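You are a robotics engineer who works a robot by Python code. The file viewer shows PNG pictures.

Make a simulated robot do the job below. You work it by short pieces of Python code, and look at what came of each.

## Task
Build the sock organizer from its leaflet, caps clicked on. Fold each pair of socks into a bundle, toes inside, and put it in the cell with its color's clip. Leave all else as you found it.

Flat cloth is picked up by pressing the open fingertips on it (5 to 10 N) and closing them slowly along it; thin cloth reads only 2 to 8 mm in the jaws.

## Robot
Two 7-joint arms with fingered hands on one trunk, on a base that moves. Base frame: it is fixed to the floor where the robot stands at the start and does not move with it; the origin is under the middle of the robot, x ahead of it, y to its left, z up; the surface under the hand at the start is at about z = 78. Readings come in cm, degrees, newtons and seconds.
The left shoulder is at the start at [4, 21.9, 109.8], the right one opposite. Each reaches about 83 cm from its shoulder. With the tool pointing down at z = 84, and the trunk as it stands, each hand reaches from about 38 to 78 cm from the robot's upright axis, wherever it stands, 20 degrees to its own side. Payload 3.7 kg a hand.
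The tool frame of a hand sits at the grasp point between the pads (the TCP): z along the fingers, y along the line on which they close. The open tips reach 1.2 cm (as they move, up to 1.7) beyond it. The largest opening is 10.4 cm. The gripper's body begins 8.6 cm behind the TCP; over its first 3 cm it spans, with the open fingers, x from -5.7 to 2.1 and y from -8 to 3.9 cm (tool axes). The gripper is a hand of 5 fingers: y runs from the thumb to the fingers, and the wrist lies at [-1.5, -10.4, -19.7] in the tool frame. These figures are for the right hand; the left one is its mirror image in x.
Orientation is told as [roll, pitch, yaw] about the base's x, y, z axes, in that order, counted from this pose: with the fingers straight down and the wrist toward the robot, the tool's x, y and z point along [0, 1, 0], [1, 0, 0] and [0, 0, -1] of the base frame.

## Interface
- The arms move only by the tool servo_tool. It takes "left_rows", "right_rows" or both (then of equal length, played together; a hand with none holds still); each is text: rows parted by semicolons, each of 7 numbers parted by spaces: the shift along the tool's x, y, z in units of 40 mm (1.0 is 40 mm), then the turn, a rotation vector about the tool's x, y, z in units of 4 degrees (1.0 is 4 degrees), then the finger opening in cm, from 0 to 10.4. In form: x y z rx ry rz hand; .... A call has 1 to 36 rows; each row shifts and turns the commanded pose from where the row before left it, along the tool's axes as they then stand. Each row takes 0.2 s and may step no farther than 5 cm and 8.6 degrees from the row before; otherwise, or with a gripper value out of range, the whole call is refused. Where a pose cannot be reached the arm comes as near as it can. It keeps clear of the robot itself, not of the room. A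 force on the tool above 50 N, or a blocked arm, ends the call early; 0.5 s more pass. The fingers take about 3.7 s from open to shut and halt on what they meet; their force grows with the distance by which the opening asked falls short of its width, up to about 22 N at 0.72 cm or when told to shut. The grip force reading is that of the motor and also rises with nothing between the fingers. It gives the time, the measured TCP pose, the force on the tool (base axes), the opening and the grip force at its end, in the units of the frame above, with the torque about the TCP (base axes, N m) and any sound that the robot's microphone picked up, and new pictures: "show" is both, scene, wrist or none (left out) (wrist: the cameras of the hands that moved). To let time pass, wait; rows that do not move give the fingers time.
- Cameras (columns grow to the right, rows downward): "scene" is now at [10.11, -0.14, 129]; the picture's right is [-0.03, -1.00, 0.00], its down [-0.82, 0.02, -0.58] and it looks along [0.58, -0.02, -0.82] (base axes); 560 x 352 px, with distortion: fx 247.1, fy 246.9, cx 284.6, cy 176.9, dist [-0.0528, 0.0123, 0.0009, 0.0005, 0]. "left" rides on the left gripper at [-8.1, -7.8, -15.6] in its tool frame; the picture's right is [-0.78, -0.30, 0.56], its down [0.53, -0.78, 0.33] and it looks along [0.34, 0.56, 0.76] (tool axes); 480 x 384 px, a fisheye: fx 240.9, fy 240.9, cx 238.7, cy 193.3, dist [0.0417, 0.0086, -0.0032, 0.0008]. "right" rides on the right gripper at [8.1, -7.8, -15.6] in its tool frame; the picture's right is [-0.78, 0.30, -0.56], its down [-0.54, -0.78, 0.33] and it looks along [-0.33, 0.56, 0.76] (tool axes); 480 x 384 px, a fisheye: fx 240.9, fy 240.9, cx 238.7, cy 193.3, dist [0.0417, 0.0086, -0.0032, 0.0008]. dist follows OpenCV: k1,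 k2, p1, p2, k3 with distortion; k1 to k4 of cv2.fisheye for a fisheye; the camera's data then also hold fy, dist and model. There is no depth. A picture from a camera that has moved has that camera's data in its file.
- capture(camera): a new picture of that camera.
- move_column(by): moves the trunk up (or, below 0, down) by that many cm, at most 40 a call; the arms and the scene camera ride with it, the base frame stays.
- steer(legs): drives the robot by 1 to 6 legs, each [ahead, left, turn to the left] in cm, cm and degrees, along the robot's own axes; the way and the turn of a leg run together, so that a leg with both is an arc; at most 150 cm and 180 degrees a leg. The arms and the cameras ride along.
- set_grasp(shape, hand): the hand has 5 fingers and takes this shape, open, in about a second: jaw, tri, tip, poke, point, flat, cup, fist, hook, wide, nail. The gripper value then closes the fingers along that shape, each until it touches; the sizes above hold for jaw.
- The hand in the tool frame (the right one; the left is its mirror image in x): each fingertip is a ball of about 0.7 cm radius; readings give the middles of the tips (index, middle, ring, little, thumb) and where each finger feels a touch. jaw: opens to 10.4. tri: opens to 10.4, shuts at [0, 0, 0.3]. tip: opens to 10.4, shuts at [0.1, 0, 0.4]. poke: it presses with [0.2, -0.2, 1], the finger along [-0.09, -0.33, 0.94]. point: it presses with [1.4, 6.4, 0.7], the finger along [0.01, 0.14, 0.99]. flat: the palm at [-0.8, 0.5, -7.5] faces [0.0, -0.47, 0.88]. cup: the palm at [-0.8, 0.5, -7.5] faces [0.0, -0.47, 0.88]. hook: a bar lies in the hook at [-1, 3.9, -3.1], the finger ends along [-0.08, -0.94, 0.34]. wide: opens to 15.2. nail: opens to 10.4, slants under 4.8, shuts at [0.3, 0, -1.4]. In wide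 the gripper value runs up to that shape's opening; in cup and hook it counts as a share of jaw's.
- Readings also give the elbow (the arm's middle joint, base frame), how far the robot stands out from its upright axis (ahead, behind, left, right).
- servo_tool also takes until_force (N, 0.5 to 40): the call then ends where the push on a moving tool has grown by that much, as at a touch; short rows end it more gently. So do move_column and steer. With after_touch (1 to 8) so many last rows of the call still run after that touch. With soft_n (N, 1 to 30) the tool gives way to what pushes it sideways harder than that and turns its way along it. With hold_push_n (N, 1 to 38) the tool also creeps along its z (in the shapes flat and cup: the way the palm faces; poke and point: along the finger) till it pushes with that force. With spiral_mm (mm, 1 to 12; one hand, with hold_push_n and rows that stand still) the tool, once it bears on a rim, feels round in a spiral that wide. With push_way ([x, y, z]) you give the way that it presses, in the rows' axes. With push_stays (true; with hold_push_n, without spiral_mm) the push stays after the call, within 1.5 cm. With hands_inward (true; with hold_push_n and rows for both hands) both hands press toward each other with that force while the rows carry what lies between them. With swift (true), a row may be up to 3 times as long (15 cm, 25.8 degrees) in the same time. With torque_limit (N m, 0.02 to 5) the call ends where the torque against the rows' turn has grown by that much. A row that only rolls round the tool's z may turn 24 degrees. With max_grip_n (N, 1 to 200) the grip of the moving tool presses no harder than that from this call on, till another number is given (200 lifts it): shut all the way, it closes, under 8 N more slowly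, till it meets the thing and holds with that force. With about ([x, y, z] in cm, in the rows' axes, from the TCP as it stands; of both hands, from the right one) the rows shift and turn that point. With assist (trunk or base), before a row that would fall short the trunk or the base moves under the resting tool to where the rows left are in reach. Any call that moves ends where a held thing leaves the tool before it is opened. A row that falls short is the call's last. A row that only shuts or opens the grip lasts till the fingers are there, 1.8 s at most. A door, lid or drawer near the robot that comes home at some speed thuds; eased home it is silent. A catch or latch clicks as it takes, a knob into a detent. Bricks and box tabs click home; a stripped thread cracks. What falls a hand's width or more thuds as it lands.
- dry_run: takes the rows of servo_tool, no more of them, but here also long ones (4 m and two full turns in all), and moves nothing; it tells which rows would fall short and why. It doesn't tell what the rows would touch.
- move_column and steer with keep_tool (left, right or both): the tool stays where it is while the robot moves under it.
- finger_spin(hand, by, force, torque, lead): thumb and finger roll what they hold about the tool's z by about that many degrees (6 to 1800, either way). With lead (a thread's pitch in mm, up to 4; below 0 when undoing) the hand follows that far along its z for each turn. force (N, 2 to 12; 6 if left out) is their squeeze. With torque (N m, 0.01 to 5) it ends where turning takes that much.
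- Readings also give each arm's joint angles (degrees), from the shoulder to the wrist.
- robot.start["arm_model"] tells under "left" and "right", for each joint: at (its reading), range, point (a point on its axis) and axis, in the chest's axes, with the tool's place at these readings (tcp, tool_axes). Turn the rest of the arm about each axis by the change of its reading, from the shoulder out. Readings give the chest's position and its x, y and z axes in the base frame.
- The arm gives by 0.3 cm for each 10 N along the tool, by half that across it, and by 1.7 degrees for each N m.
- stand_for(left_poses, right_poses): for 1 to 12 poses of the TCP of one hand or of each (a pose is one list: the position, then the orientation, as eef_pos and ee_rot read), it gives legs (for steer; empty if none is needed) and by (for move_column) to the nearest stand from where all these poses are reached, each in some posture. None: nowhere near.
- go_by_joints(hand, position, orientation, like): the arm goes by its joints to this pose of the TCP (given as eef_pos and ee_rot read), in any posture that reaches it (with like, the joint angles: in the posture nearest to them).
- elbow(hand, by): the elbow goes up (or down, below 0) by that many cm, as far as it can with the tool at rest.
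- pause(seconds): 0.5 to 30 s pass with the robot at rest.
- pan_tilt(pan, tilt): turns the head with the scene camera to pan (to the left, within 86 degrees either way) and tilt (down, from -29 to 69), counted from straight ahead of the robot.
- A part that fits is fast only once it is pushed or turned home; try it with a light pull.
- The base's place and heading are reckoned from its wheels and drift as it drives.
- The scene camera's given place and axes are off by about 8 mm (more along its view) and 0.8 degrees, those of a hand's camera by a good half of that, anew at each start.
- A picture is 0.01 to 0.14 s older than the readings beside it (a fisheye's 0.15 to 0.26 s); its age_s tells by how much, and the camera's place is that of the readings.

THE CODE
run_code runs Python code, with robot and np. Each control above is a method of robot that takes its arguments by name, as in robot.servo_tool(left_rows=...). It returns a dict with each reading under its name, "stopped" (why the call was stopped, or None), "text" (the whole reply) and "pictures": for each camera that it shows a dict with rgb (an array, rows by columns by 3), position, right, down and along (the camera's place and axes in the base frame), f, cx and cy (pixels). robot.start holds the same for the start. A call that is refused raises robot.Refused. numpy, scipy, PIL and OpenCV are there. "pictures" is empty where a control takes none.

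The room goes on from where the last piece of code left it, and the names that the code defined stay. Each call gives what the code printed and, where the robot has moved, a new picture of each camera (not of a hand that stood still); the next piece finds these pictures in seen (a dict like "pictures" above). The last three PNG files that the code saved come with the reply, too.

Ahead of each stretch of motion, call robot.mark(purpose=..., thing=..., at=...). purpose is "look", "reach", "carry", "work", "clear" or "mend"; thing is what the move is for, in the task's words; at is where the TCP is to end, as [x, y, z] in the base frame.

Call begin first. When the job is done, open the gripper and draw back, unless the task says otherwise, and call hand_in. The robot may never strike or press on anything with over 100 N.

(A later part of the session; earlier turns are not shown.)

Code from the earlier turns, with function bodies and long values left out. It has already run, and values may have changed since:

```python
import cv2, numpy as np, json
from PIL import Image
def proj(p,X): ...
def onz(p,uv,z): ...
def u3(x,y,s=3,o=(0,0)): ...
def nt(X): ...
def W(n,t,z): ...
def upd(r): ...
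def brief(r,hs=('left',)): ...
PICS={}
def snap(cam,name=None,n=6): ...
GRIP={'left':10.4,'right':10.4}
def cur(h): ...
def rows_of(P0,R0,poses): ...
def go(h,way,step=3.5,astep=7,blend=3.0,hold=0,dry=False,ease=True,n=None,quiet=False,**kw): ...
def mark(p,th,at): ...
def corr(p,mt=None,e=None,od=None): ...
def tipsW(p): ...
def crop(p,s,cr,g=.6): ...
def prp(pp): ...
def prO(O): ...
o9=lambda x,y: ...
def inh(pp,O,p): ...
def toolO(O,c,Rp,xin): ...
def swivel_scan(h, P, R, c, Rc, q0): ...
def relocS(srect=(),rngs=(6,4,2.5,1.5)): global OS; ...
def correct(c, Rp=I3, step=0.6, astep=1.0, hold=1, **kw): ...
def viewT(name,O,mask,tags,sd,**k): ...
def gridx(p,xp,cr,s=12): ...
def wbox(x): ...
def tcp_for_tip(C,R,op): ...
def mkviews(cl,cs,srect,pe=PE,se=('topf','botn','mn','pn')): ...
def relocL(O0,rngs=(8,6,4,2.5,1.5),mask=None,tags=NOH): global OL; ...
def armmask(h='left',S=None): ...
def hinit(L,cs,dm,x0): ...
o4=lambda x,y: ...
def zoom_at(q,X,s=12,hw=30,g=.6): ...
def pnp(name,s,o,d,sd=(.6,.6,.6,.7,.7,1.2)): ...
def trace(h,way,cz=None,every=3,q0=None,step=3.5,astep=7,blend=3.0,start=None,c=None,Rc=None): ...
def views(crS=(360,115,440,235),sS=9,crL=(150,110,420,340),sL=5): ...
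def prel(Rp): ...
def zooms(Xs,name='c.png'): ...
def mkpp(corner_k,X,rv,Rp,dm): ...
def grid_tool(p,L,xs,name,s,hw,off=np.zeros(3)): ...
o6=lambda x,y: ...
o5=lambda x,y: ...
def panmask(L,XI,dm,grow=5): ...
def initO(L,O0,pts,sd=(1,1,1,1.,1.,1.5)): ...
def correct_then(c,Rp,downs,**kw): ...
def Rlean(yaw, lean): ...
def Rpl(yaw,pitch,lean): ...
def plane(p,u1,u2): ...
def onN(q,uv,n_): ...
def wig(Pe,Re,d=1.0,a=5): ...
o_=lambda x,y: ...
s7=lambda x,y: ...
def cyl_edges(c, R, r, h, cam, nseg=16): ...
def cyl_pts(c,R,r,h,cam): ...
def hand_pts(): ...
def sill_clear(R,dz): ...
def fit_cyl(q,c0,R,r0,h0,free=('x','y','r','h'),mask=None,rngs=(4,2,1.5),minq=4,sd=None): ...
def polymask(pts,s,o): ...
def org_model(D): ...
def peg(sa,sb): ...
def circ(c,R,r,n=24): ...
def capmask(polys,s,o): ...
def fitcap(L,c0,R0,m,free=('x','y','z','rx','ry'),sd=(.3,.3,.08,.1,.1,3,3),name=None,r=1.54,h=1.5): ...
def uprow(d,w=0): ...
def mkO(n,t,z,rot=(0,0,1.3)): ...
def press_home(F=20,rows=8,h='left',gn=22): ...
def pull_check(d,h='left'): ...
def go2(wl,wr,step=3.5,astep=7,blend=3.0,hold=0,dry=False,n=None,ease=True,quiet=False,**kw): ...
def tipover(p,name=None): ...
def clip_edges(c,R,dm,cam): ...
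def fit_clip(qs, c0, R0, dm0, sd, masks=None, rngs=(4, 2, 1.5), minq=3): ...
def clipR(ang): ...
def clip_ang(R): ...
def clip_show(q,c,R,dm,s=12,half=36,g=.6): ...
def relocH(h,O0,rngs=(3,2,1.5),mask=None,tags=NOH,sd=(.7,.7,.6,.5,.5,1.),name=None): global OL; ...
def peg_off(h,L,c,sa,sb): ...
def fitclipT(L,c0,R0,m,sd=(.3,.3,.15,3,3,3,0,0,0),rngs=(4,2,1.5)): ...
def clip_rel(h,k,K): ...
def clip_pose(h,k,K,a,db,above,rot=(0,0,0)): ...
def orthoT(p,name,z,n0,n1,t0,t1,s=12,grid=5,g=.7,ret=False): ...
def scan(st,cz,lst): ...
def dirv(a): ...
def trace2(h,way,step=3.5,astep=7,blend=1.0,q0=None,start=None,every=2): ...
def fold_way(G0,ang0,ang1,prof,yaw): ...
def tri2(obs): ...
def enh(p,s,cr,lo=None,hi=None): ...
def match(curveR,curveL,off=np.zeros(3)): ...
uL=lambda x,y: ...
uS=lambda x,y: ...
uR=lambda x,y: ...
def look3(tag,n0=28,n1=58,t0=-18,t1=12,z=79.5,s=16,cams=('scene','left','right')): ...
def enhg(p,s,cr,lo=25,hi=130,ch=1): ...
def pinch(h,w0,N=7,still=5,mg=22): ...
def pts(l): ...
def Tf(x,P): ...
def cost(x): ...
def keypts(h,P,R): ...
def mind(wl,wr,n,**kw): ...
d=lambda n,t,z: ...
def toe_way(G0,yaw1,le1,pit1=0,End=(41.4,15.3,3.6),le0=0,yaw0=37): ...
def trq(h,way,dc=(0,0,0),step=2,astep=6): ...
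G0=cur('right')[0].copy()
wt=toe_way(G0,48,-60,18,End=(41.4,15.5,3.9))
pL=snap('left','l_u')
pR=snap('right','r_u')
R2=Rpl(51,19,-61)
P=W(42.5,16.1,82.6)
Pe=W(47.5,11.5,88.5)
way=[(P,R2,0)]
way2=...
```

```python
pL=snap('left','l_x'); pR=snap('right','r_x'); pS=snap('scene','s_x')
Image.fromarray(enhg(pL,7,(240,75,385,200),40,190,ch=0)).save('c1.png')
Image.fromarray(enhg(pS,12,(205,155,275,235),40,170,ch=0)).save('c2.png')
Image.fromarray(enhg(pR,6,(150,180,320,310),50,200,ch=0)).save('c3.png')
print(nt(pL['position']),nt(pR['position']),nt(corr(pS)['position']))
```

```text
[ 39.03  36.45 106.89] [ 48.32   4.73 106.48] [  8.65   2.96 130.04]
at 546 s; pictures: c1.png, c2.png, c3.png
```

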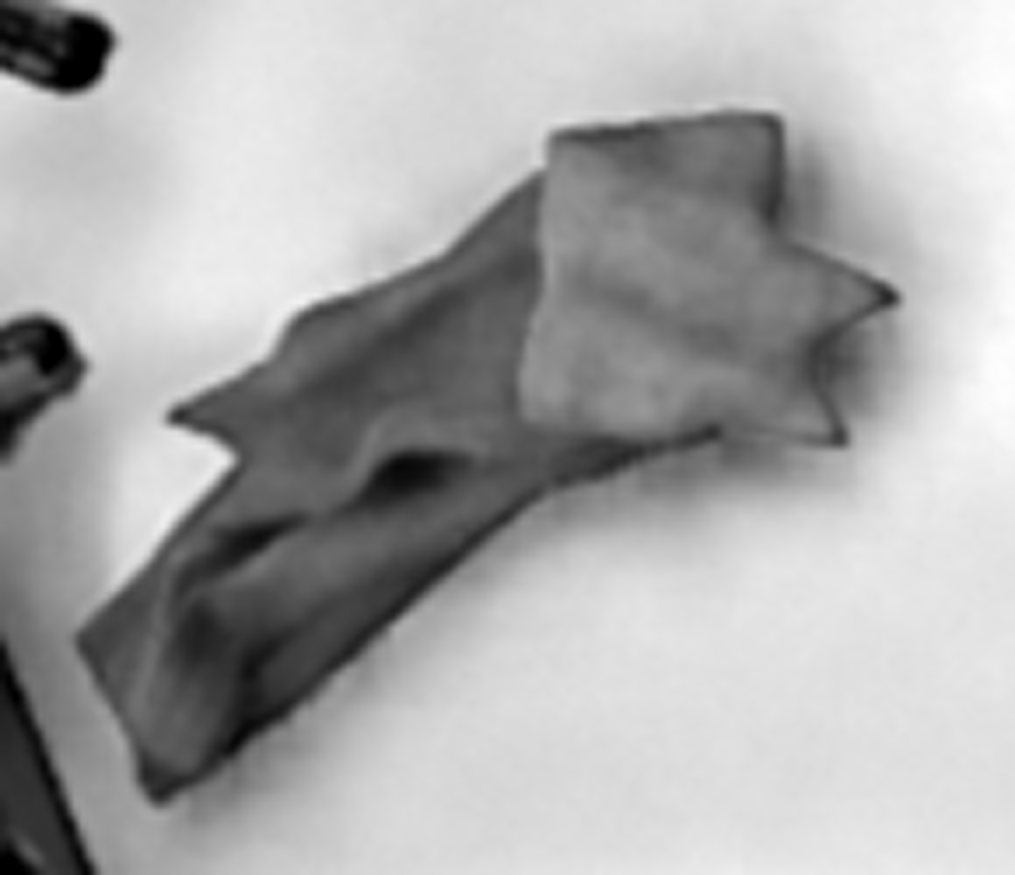

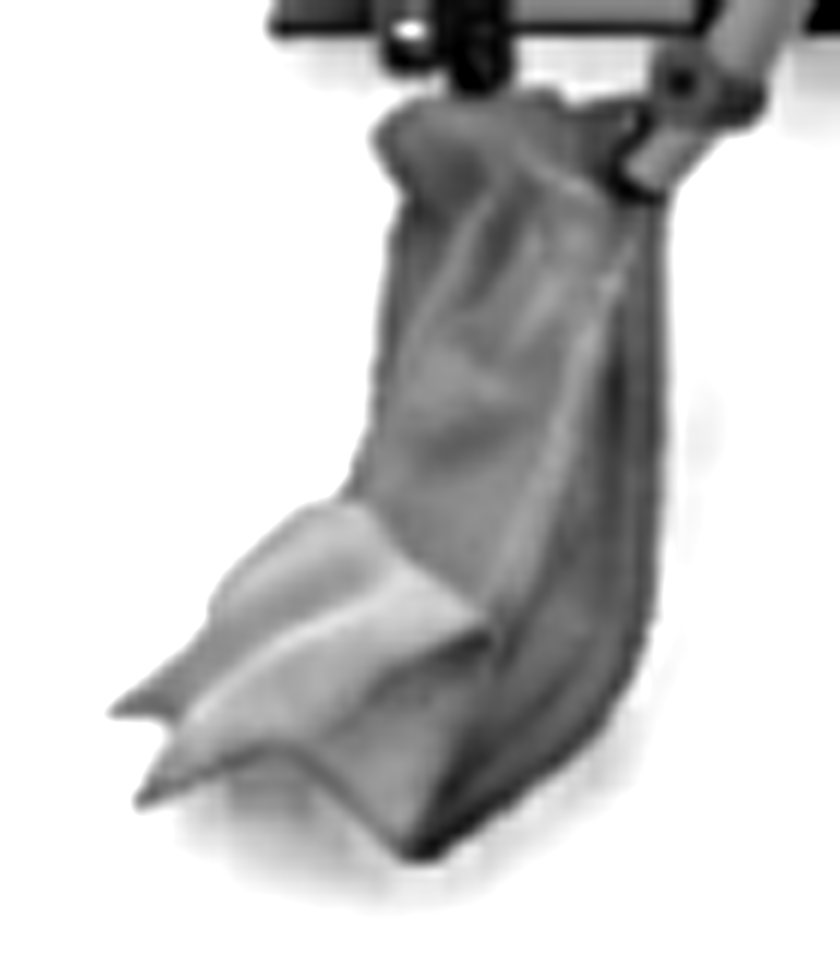

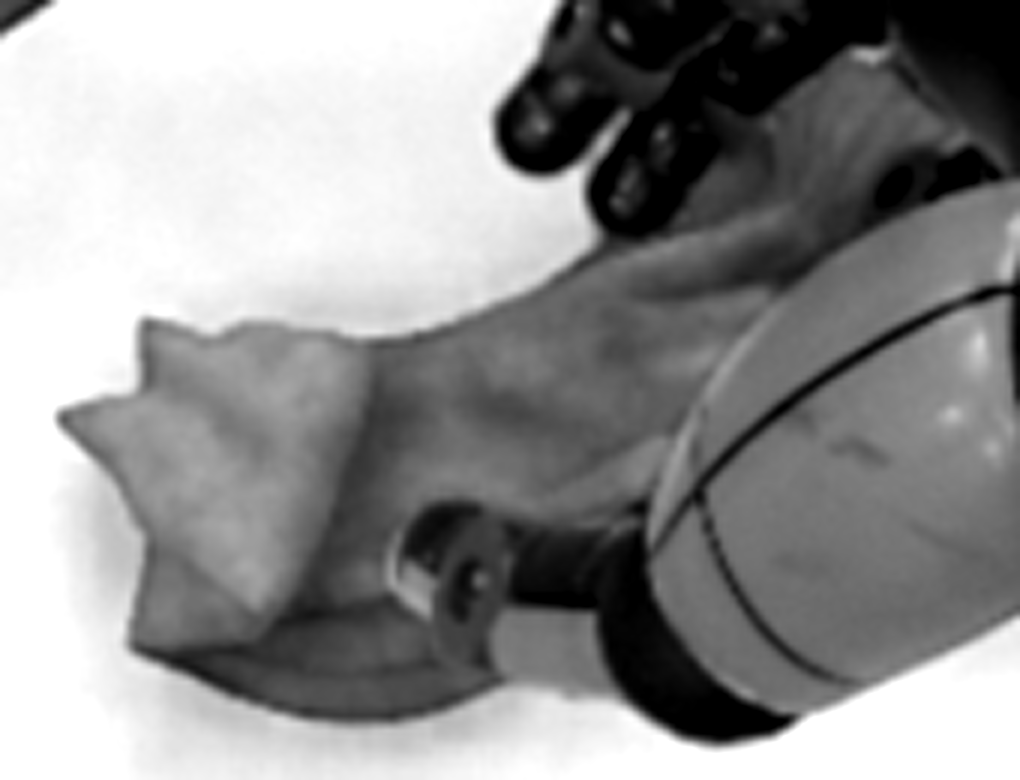

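```python
S=corr(pS)
uL=lambda x,y:u3(x,y,7,(240,75)); uS=lambda x,y:u3(x,y,12,(205,155)); uR=lambda x,y:u3(x,y,6,(150,180))
def T(nm,*obs):
    X=tri2(obs); print(nm,nt(X),'res',[np.round(np.linalg.norm(proj(p,X)-uv),1) for p,uv in obs]); return X
T('back tip outer',(pL,uL(900,297)),(S,uS(137,805)),(pR,uR(58,415)))
T('back tip inner',(pL,uL(847,443)),(S,uS(108,713)),(pR,uR(143,320)))
T('Z crease outer',(pL,uL(552,135)),(S,uS(492,632)),(pR,uR(265,622)))
T('Z crease inner',(pL,uL(528,415)),(S,uS(335,500)),(pR,uR(362,350)))
T('apex outer',(pL,uL(778,118)),(S,uS(420,862)),(pR,uR(132,648)))
for z in (80,81,82,83,84):
    X=onz(pL,uL(168,417),z); X2=onz(pL,uL(295,320),z); X3=onz(pL,uL(355,495),z)
    f=lambda X:((proj(S,X)-[205,155]+.5)*12).round(0)
    print(z,'fw tip',nt(X),f(X),'shoulder',nt(X2),f(X2),'inner',nt(X3),f(X3))
```

```text
back tip outer [37.58 19.2  79.6 ] res [np.float64(2.1), np.float64(1.2), np.float64(0.4)]
back tip inner [40.06 20.38 78.97] res [np.float64(2.2), np.float64(1.2), np.float64(0.5)]
Z crease outer [40.38 12.29 81.53] res [np.float64(1.9), np.float64(1.3), np.float64(0.4)]
Z crease inner [44.33 16.19 80.51] res [np.float64(2.4), np.float64(1.4), np.float64(0.9)]
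apex outer [36.78 13.82 79.01] res [np.float64(2.2), np.float64(1.4), np.float64(1.7)]
80 fw tip [51.81  8.18 80.  ] [746. 226.] shoulder [47.79  8.98 80.  ] [699. 368.] inner [48.78 13.97 80.  ] [472. 332.]
81 fw tip [51.33  9.23 81.  ] [694. 213.] shoulder [47.47 10.   81.  ] [646. 351.] inner [48.41 14.81 81.  ] [425. 316.]
82 fw tip [50.86 10.28 82.  ] [641. 199.] shoulder [47.14 11.02 82.  ] [592. 333.] inner [48.05 15.64 82.  ] [376. 299.]
83 fw tip [50.38 11.33 83.  ] [586. 185.] shoulder [46.81 12.04 83.  ] [536. 315.] inner [47.69 16.48 83.  ] [326. 282.]
84 fw tip [49.91 12.38 84.  ] [529. 170.] shoulder [46.49 13.06 84.  ] [478. 296.] inner [47.33 17.32 84.  ] [275. 264.]
at 546 s; pictures: none, as the robot has not moved
```

```python
G=W(39.2,18.8,79.0); Rg=Rpl(36,0,10)
way=[(W(43.5,15,88),Rpl(40,6,-18),4.0),(G+[0,0,5.5],Rg,3.6)]
trace2('right',way+[(G,Rg,3.6)],every=3)
mark('mend','red socks: toe that fell back',G+[0,0,5.5])
r=go('right',way,step=2.5,astep=7,blend=2)
pR=snap('right','r_y'); pL=snap('left','l_y')
Image.fromarray(enhg(pR,6,(130,170,300,330),40,190,ch=0)).save('c3.png')
a=orthoT(pR,None,79.2,32,50,8,26,s=40); 
for X in tipsW(pR)[[0,1,4]]:
    x=nt(X+Rg[:,2]*0); cv2.circle(a,(int((26-x[1])*40),int((50-x[0])*40)),28,(255,255,0),1)
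Image.fromarray(a).save('o.png'); print([nt(x) for x in tipsW(pR)])
```

```text
0 [47. 12. 88.] [  69   13  -66   71  -84   65 -158] err 0.01 mg 14 elb [ 32. -25. 100.] wr [ 52.  -4. 104.] cam [ 47.   5. 107.]
3 [44. 14. 88.] [  74   13  -75   86 -104   63 -141] err 0.02 mg 31 elb [ 33. -25. 102.] wr [ 45.   2. 107.] cam [ 40.  11. 107.]
6 [41. 17. 86.] [  78    5  -84   95 -125   72 -124] err 0.02 mg 28 elb [ 34. -21. 104.] wr [ 36.   9. 106.] cam [ 32.  18. 103.]
9 [39. 19. 82.] [  78   -5  -95   95 -140   80 -114] err 0.01 mg 18 elb [ 33. -15. 104.] wr [ 30.  14. 102.] cam [27. 23. 96.]
11 [39. 19. 79.] [  75   -6  -98   93 -143   78 -113] err 0.00 mg 17 elb [ 33. -15. 102.] wr [30. 14. 99.] cam [27. 23. 93.]
t 548.3 stopped None base [-1.71, 1.93, 11.9] chest z 110.23
right pos [34.31, 26.73, 84.51] nt [39.22 18.81 84.51] rot [-10.3, -0.2, 48.4] F [0.3, 0.9, 0.2] M [-0.15, 0.06, -0.02] w 3.6 gf 0.0 q [81.7, -5.3, -93.8, 96.8, -136.9, 81.9, -113.7] elb [36.01, -7.5, 105.61]
  | right joints allow a turn about the tool's z of: [50.0, -40.0]
[array([40.77, 21.01, 84.02]), array([41.79, 19.53, 84.25]), array([39.55, 17.18, 90.37]), array([40.07, 16.24, 91.23]), array([37.19, 17.24, 84.18])]
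at 548 s; pictures: scene, right, c3.png, o.png
```

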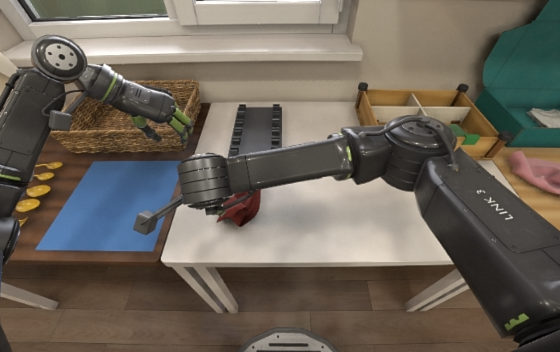

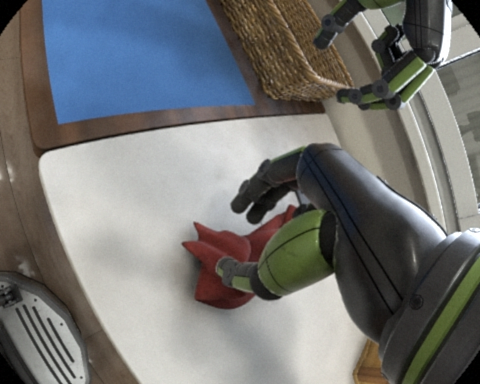

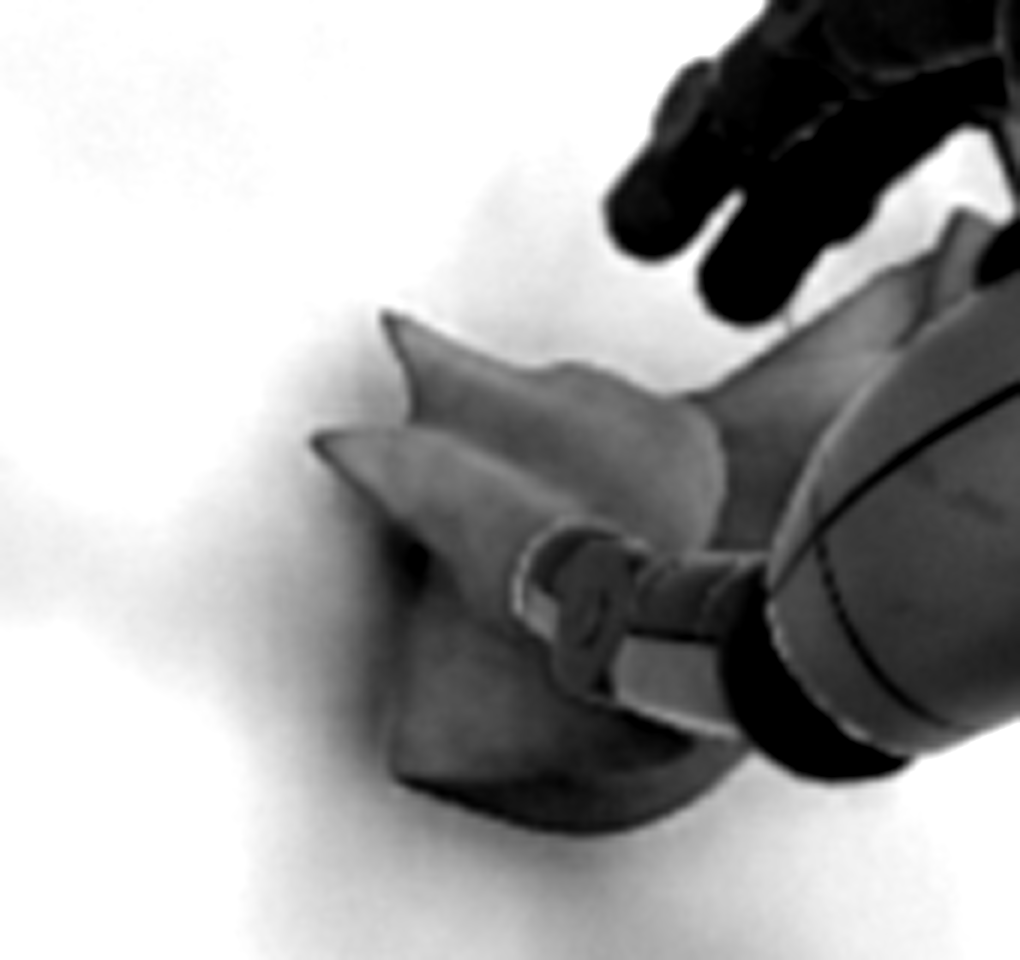

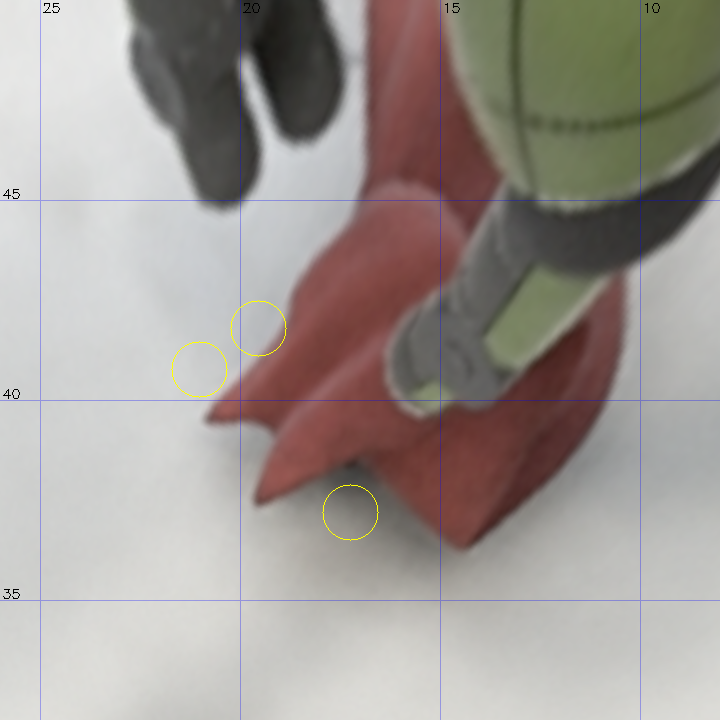

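```python
A=PICS['r_x']; Bq=PICS['r_y']; uB=lambda x,y:u3(x,y,6,(130,170)); Lx=PICS['l_x']
T('outer tip',(A,uR(58,415)),(Bq,uB(310,440)))
T('inner tip',(A,uR(143,320)),(Bq,uB(385,315)))
T('notch',(A,uR(137,392)),(Bq,uB(410,420)))
T('inner shoulder',(A,uR(255,322)),(Bq,uB(565,363)))
T('inner waist',(A,uR(213,335)),(Bq,uB(535,372)))
T('apex outer',(A,uR(132,648)),(Bq,uB(397,775)))
T('Z inner',(A,uR(362,350)),(Bq,uB(700,405)))
T('outer shoulder',(A,uR(175,560)),(Bq,uB(480,610)))
# left-frame offset
for nm,a,b in [('ot',uL(900,297),T('',(A,uR(58,415)),(Bq,uB(310,440))))]: print(nt(onz(Lx,a,b[2]+.55)))
for le in (25,32):
    Rg=Rpl(40,0,le); G=W(39.35,18.75,79.85)
    print(le,[nt(G+Rg@np.array(v)) for v in ([.6,2.5,.4],[-1.1,2.5,.4],[0,-2.6,.3])],trq('right',[(G,Rg,3.6)]))
```

```text
outer tip [37.4  19.56 79.09] res [np.float64(0.3), np.float64(0.4)]
inner tip [39.96 20.74 78.5 ] res [np.float64(0.2), np.float64(0.2)]
notch [39.3  19.06 78.97] res [np.float64(0.4), np.float64(0.6)]
inner shoulder [42.45 18.72 79.36] res [np.float64(0.2), np.float64(0.3)]
inner waist [41.57 18.89 79.6 ] res [np.float64(0.3), np.float64(0.4)]
apex outer [36.61 14.14 78.68] res [np.float64(0.1), np.float64(0.2)]
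Z inner [44.37 16.77 79.95] res [np.float64(2.0), np.float64(2.2)]
outer shoulder [38.74 15.5  79.14] res [np.float64(3.3), np.float64(4.2)]
 [37.4  19.56 79.09] res [np.float64(0.3), np.float64(0.4)]
[37.8  19.03 79.64]
25 [array([41.02, 20.64, 79.23]), array([42.01, 19.46, 79.95]), array([37.44, 16.98, 79.58])] (np.float64(0.01), 10, array([  80,  -13, -104,   90, -143,   85, -116]))
32 [array([41.07, 20.58, 79.19]), array([42.  , 19.48, 80.09]), array([37.46, 16.96, 79.6 ])] (np.float64(0.01), 6, array([  81,  -17, -107,   88, -144,   89, -117]))
at 548 s; pictures: none, as the robot has not moved
```

```python
G=W(39.25,18.85,79.35); Rg=Rpl(38,0,10)
mark('mend','red socks: toe that fell back',G)
r=upd(robot.set_grasp(shape='tip',hand='right')); GRIP['right']=10.4; print(r['right_fingertips'])
P=cur('right')[0]
r=go('right',[(G+[0,0,3],Rg,5.5),(G,Rg,3.8)],step=.55,astep=3,blend=.5)
print(r['right_fingertips'])
pR=snap('right','r_z')
Image.fromarray(enhg(pR,6,(150,150,320,310),40,190,ch=0)).save('c3.png')
print([nt(x) for x in tipsW(pR)])
```

```text
[[0.18, 5.84, 0.19], [-1.06, -0.44, -4.53], [-2.53, -0.67, -5.5], [-3.74, -0.8, -6.15], [0.0, -5.9, 0.2]]
t 552.1 stopped None base [-1.71, 1.93, 11.9] chest z 110.21
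right pos [34.27, 26.76, 79.33] nt [39.18 18.85 79.33] rot [-10.1, 0.1, 50.5] F [0.1, 0.9, 0.4] M [-0.16, 0.04, -0.02] w 3.82 gf 0.1 q [73.9, -4.6, -95.9, 94.2, -144.0, 78.1, -116.5] elb [35.31, -8.0, 101.41]
  | right joints allow a turn about the tool's z of: [50.0, -40.0]
[[0.05, 2.64, 0.46], [-0.89, -0.42, -4.7], [-2.53, -0.67, -5.5], [-3.61, -0.8, -6.17], [0.02, -2.73, 0.34]]
[array([41.28, 20.45, 78.86]), array([38.89, 18.55, 84.11]), array([39.61, 17.24, 85.19]), array([40.09, 16.42, 86.04]), array([37.06, 17.13, 79.  ])]
at 552 s; pictures: scene, right, c3.png
```

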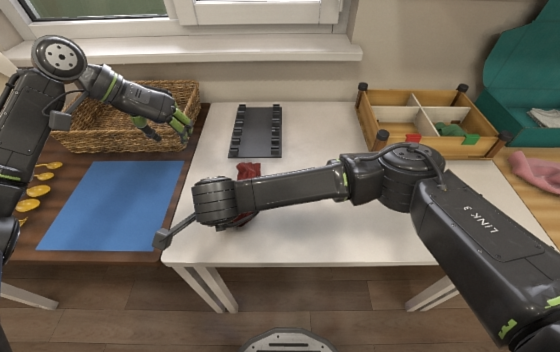

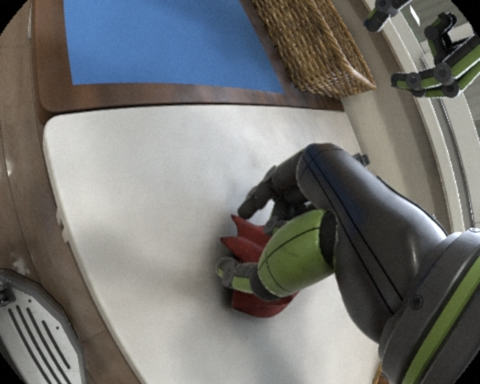

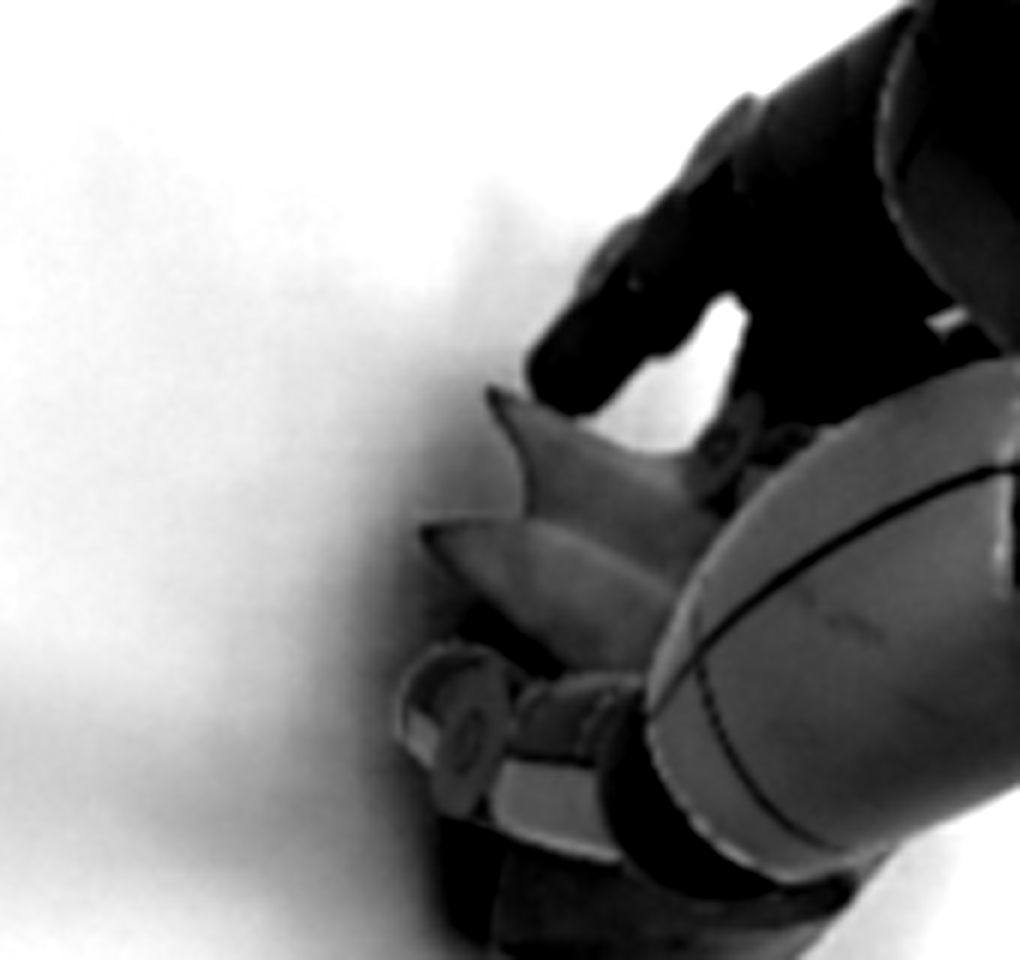

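```python
P,R=cur('right')[:2]; P2=P+dirv(-52)*.45+[0,0,.1]
ps=[(P+(P2-P)*a,R,w) for a,w in [(.5,3.3),(1,2.7),(1,2.1),(1,1.5),(1,.8),(1,0),(1,0)]]
r=upd(robot.servo_tool(right_rows=rows_of(P,R,ps),max_grip_n=15)); GRIP['right']=0; brief(r,('right',))
r=go('right',[(P2+dirv(-40)*.6+[0,0,2],Rpl(38,0,5),0),(P2+dirv(-40)*2.2+[0,0,4.2],Rpl(40,3,-8),0)],step=1.2,astep=5,blend=1)
pR=snap('right','r_z'); pL=snap('left','l_z'); pS=snap('scene','s_z')
Image.fromarray(np.hstack([crop(pL,4,(230,40,400,210),.6),crop(pR,4,(150,170,320,340),.6)])).save('c1.png')
```

```text
t 554.2 stopped None base [-1.71, 1.93, 11.9] chest z 110.21
right pos [34.66, 26.5, 79.42] nt [39.51 18.51 79.42] rot [-10.1, 0.1, 50.5] F [-0.1, 1.1, 0.2] M [-0.17, 0.01, -0.04] w 1.01 gf 14.8 q [74.2, -3.9, -95.8, 94.4, -143.7, 77.7, -116.8] elb [35.42, -8.41, 101.51]
  | left_mean force: [-0.29, -0.62, -0.25]
  | right_mean force: [-0.08, 1.06, 0.2]
  | right joints allow a turn about the tool's z of: [50.0, -40.0]
t 556.1 stopped None base [-1.71, 1.93, 11.9] chest z 110.23
right pos [36.64, 25.43, 83.64] nt [41.22 17.04 83.64] rot [8.1, 2.9, 52.2] F [0.1, 0.0, -0.3] M [0.0, 0.02, 0.03] w 0.68 gf 14.8 q [74.4, 6.7, -85.1, 95.4, -126.9, 66.4, -125.9] elb [37.01, -14.02, 101.91]
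  | right joints allow a turn about the tool's z of: [90.0, -30.0]
at 556 s; pictures: scene, right, c1.png
```

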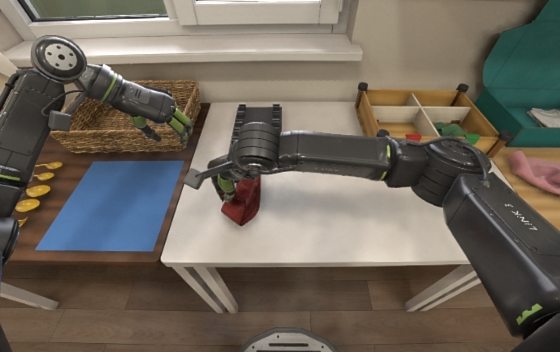

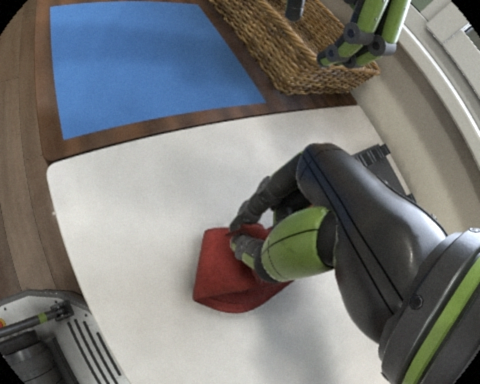

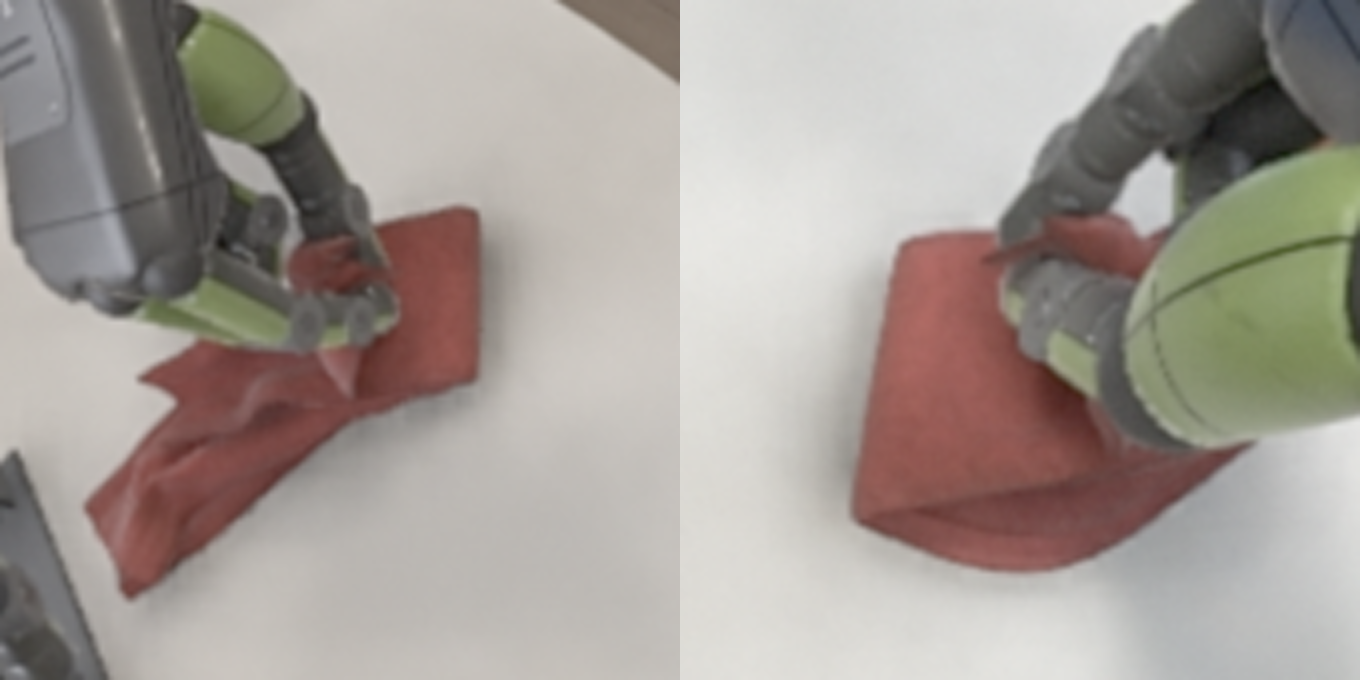

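```python
way=[(W(44.3,15.3,85.0),Rpl(44,8,-28),0),(W(47.7,13.8,83.3),Rpl(47,13,-48),0)]
go('right',way,step=1.3,astep=5,blend=1.5,dry=True)
mark('mend','red socks: toe that fell back',way[-1][0])
r=go('right',way,step=1.3,astep=5,blend=1.5)
look3('A',n0=30,n1=60,t0=2,t1=26,s=18,z=79.5)
Image.fromarray(np.hstack([crop(PICS['l_A'],4,(230,40,400,210),.6),crop(PICS['s_A'],8,(190,155,275,240),.6)])).save('c1.png')
```

```text
11 every row is in reach
right fingertips at the last pose, as now bent (base frame): [[43.6, 24.4, 83.3], [48.1, 21.6, 86.6], [49.4, 20.5, 85.9], [50.2, 19.6, 85.4], [43.4, 23.3, 83.2]]
t 558.6 stopped None base [-1.71, 1.93, 11.9] chest z 110.23
right pos [43.59, 23.66, 83.29] nt [47.63 13.83 83.29] rot [48.1, 12.8, 59.5] F [0.1, -2.0, -0.7] M [0.24, 0.06, -0.1] w 0.68 gf 14.7 q [64.9, 6.6, -66.4, 56.9, -79.1, 65.5, -170.3] elb [35.49, -14.5, 97.6]
  | right joints allow a turn about the tool's z of: [80.0, 0.0]
at 559 s; pictures: scene, right, o3.png, c1.png
```

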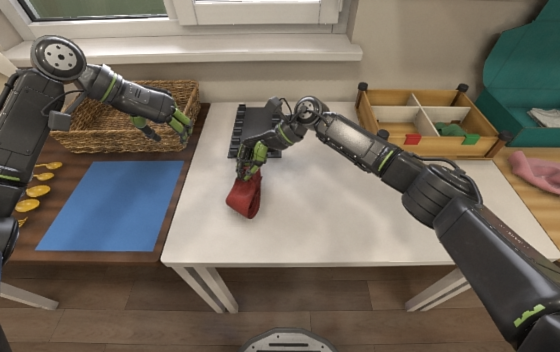

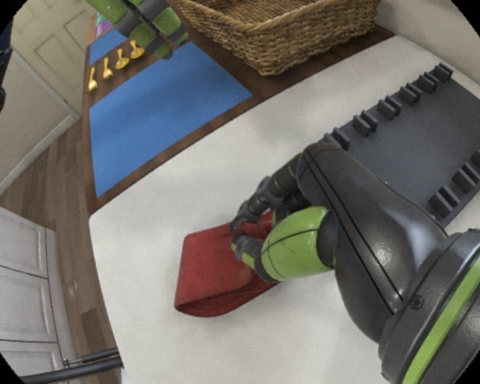

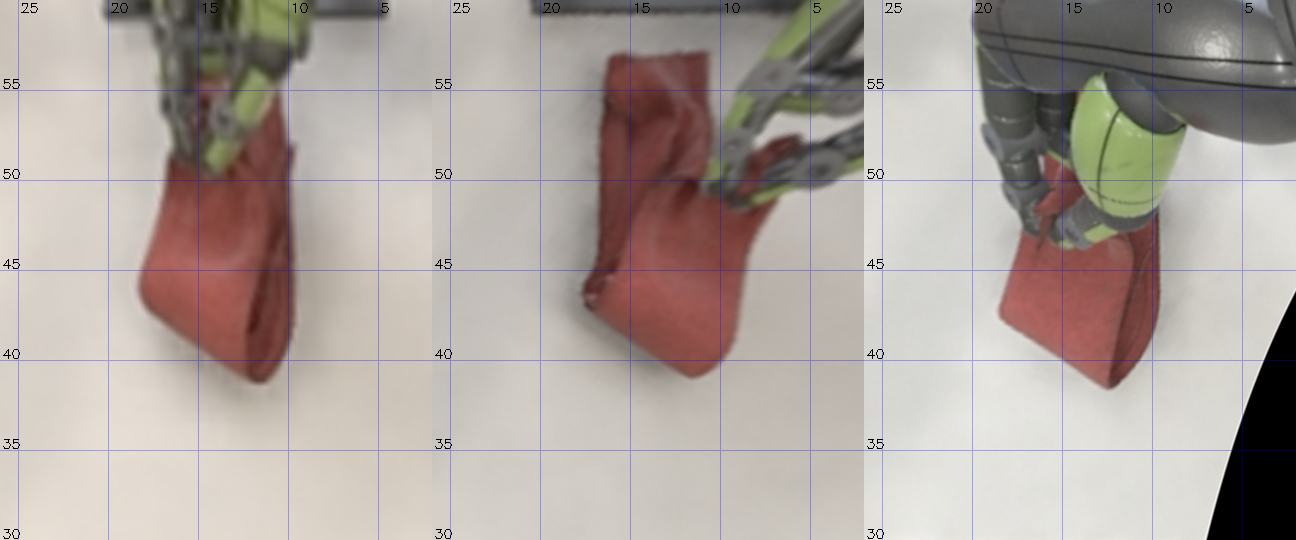

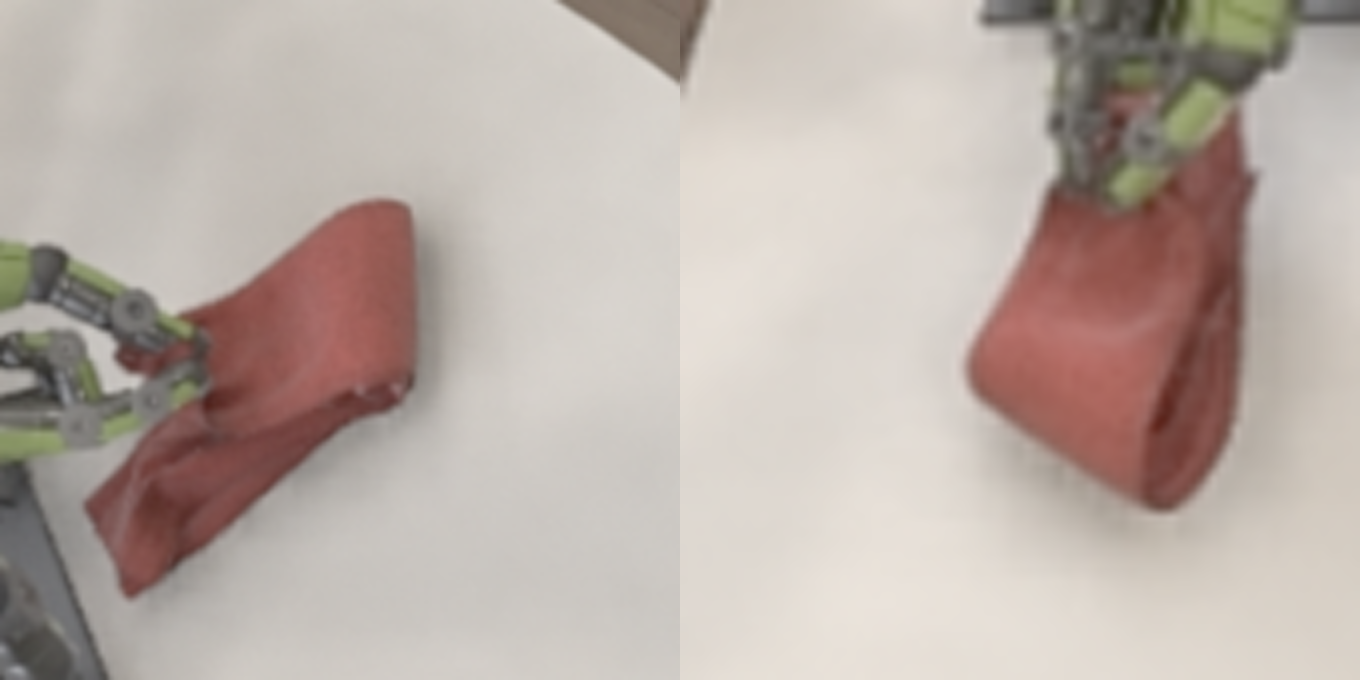

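```python
way=[(W(44.6,15.2,82.9),Rpl(47,13,-52),0)]
go('right',way,step=1.0,astep=5,dry=True)
r=go('right',way,step=1.0,astep=5)
look3('B',n0=30,n1=60,t0=2,t1=26,s=18,z=79.5)
Image.fromarray(np.hstack([crop(PICS['l_B'],5,(235,60,371,196),.6),crop(PICS['s_B'],8,(190,155,275,240),.6)])).save('c1.png')
```

```text
6 every row is in reach
right fingertips at the last pose, as now bent (base frame): [[40.3, 25.1, 82.9], [45.0, 22.2, 85.9], [46.2, 21.0, 85.0], [47.0, 20.1, 84.5], [40.2, 24.0, 82.8]]
t 560.1 stopped None base [-1.71, 1.93, 11.9] chest z 110.23
right pos [40.37, 24.29, 82.9] nt [44.62 15.13 82.9 ] rot [51.8, 13.1, 59.0] F [0.3, -2.0, -0.7] M [0.23, 0.09, -0.08] w 0.68 gf 15.2 q [61.4, 8.8, -66.9, 64.9, -79.7, 61.9, -164.2] elb [34.82, -15.89, 95.8]
  | right joints allow a turn about the tool's z of: [90.0, 0.0]
at 560 s; pictures: scene, right, o3.png, c1.png
```

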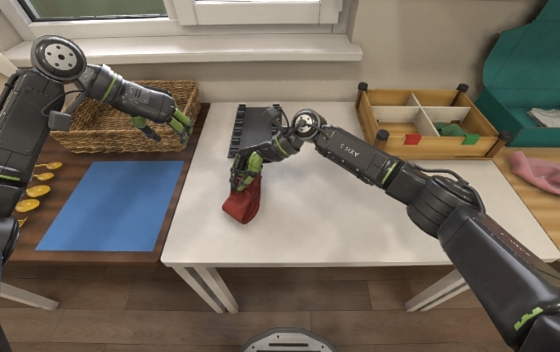

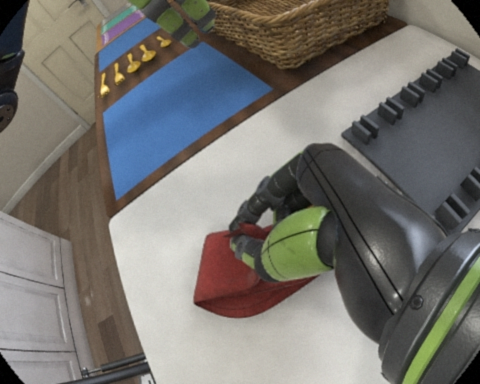

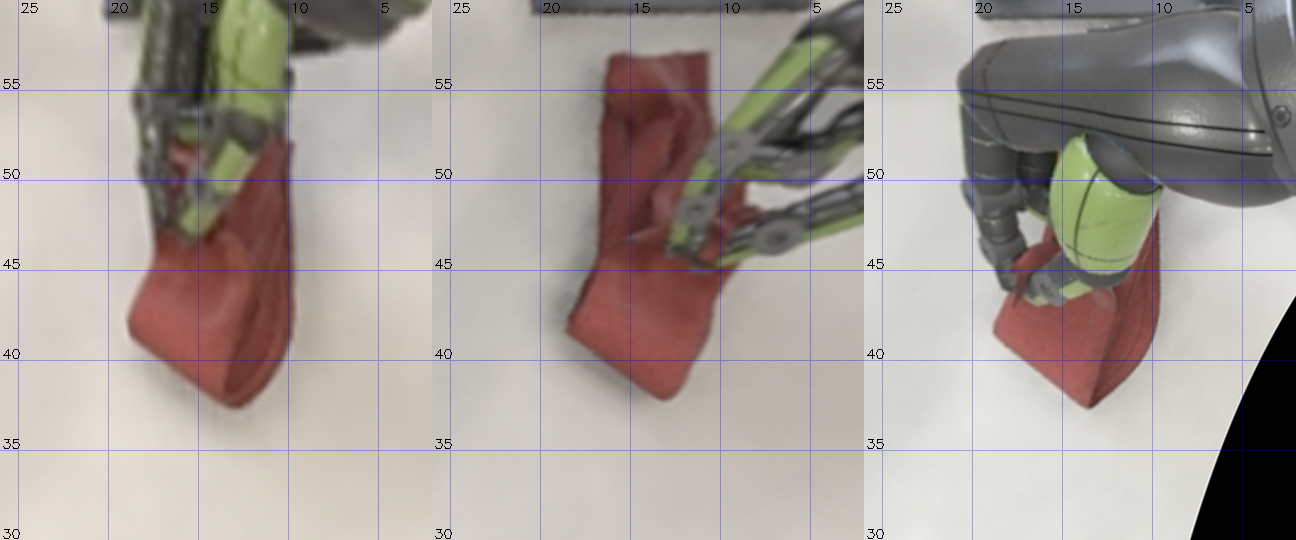

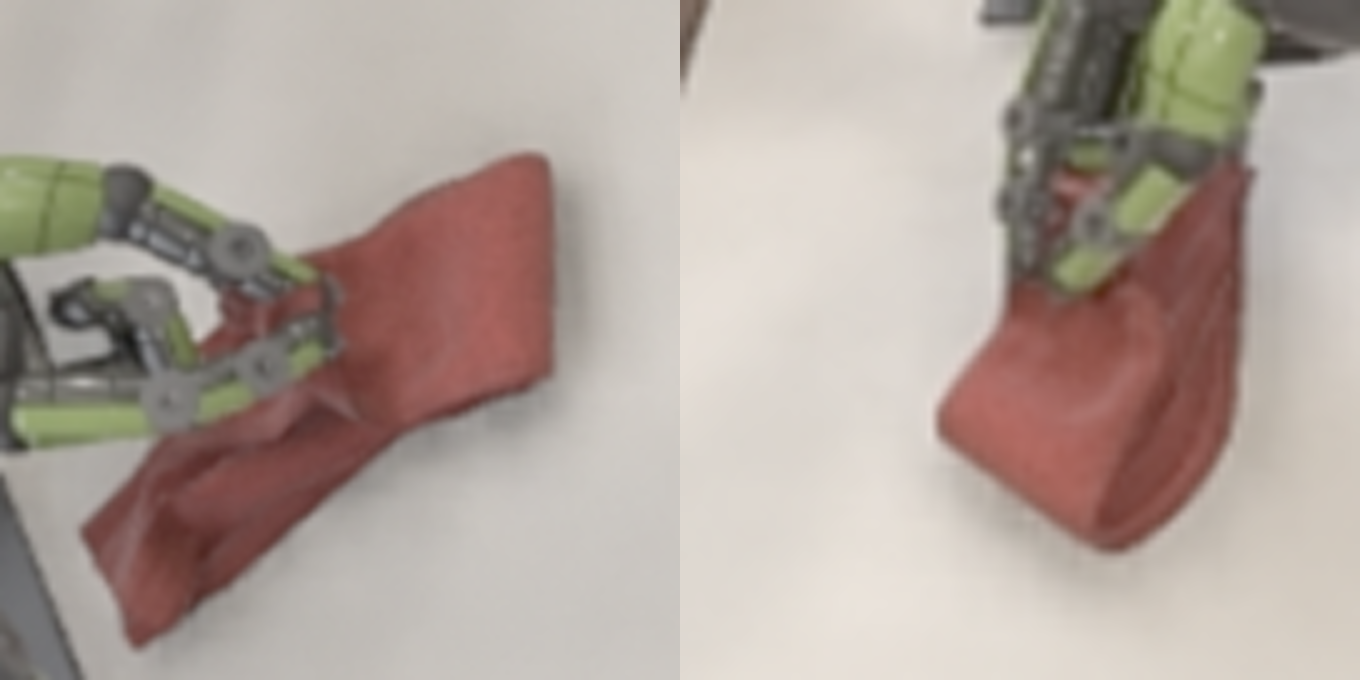

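```python
P,R=cur('right')[:2]
Pe=W(46,2,92)
way2=[(P+W(.5,-.2,0),R,1.6),(P+W(1.4,-.6,.5),R,3.0),(W(47.3,13.5,85.3),Rpl(45,11,-45),4.4),(W(48,10.5,89.5),Rpl(42,8,-32),4.6)]
mark('clear','red socks: toe fold',Pe)
go('right',way2,step=.8,astep=4,blend=.8,dry=True)
r=go('right',way2,step=.8,astep=4,blend=.8)
look3('C',n0=30,n1=60,t0=2,t1=26,s=18,z=79.5)
Image.fromarray(np.hstack([crop(PICS['l_C'],5,(235,60,371,196),.6),crop(PICS['s_C'],8,(190,155,275,240),.6)])).save('c1.png')
```

```text
14 every row is in reach
right fingertips at the last pose, as now bent (base frame): [[44.7, 21.3, 89.4], [48.1, 18.7, 94.0], [49.4, 17.5, 93.7], [50.3, 16.5, 93.6], [44.5, 20.2, 89.3]]
t 563.3 stopped None base [-1.71, 1.93, 11.9] chest z 110.23
right pos [44.68, 20.53, 89.46] nt [48.03 10.54 89.46] rot [32.2, 8.4, 54.4] F [0.5, -1.5, -0.7] M [0.21, 0.09, 0.01] w 4.46 gf 0.0 q [73.3, 16.2, -70.2, 78.1, -90.8, 63.9, -154.6] elb [37.39, -19.4, 102.01]
  | right joints allow a turn about the tool's z of: [110.0, -10.0]
at 563 s; pictures: scene, right, o3.png, c1.png
```

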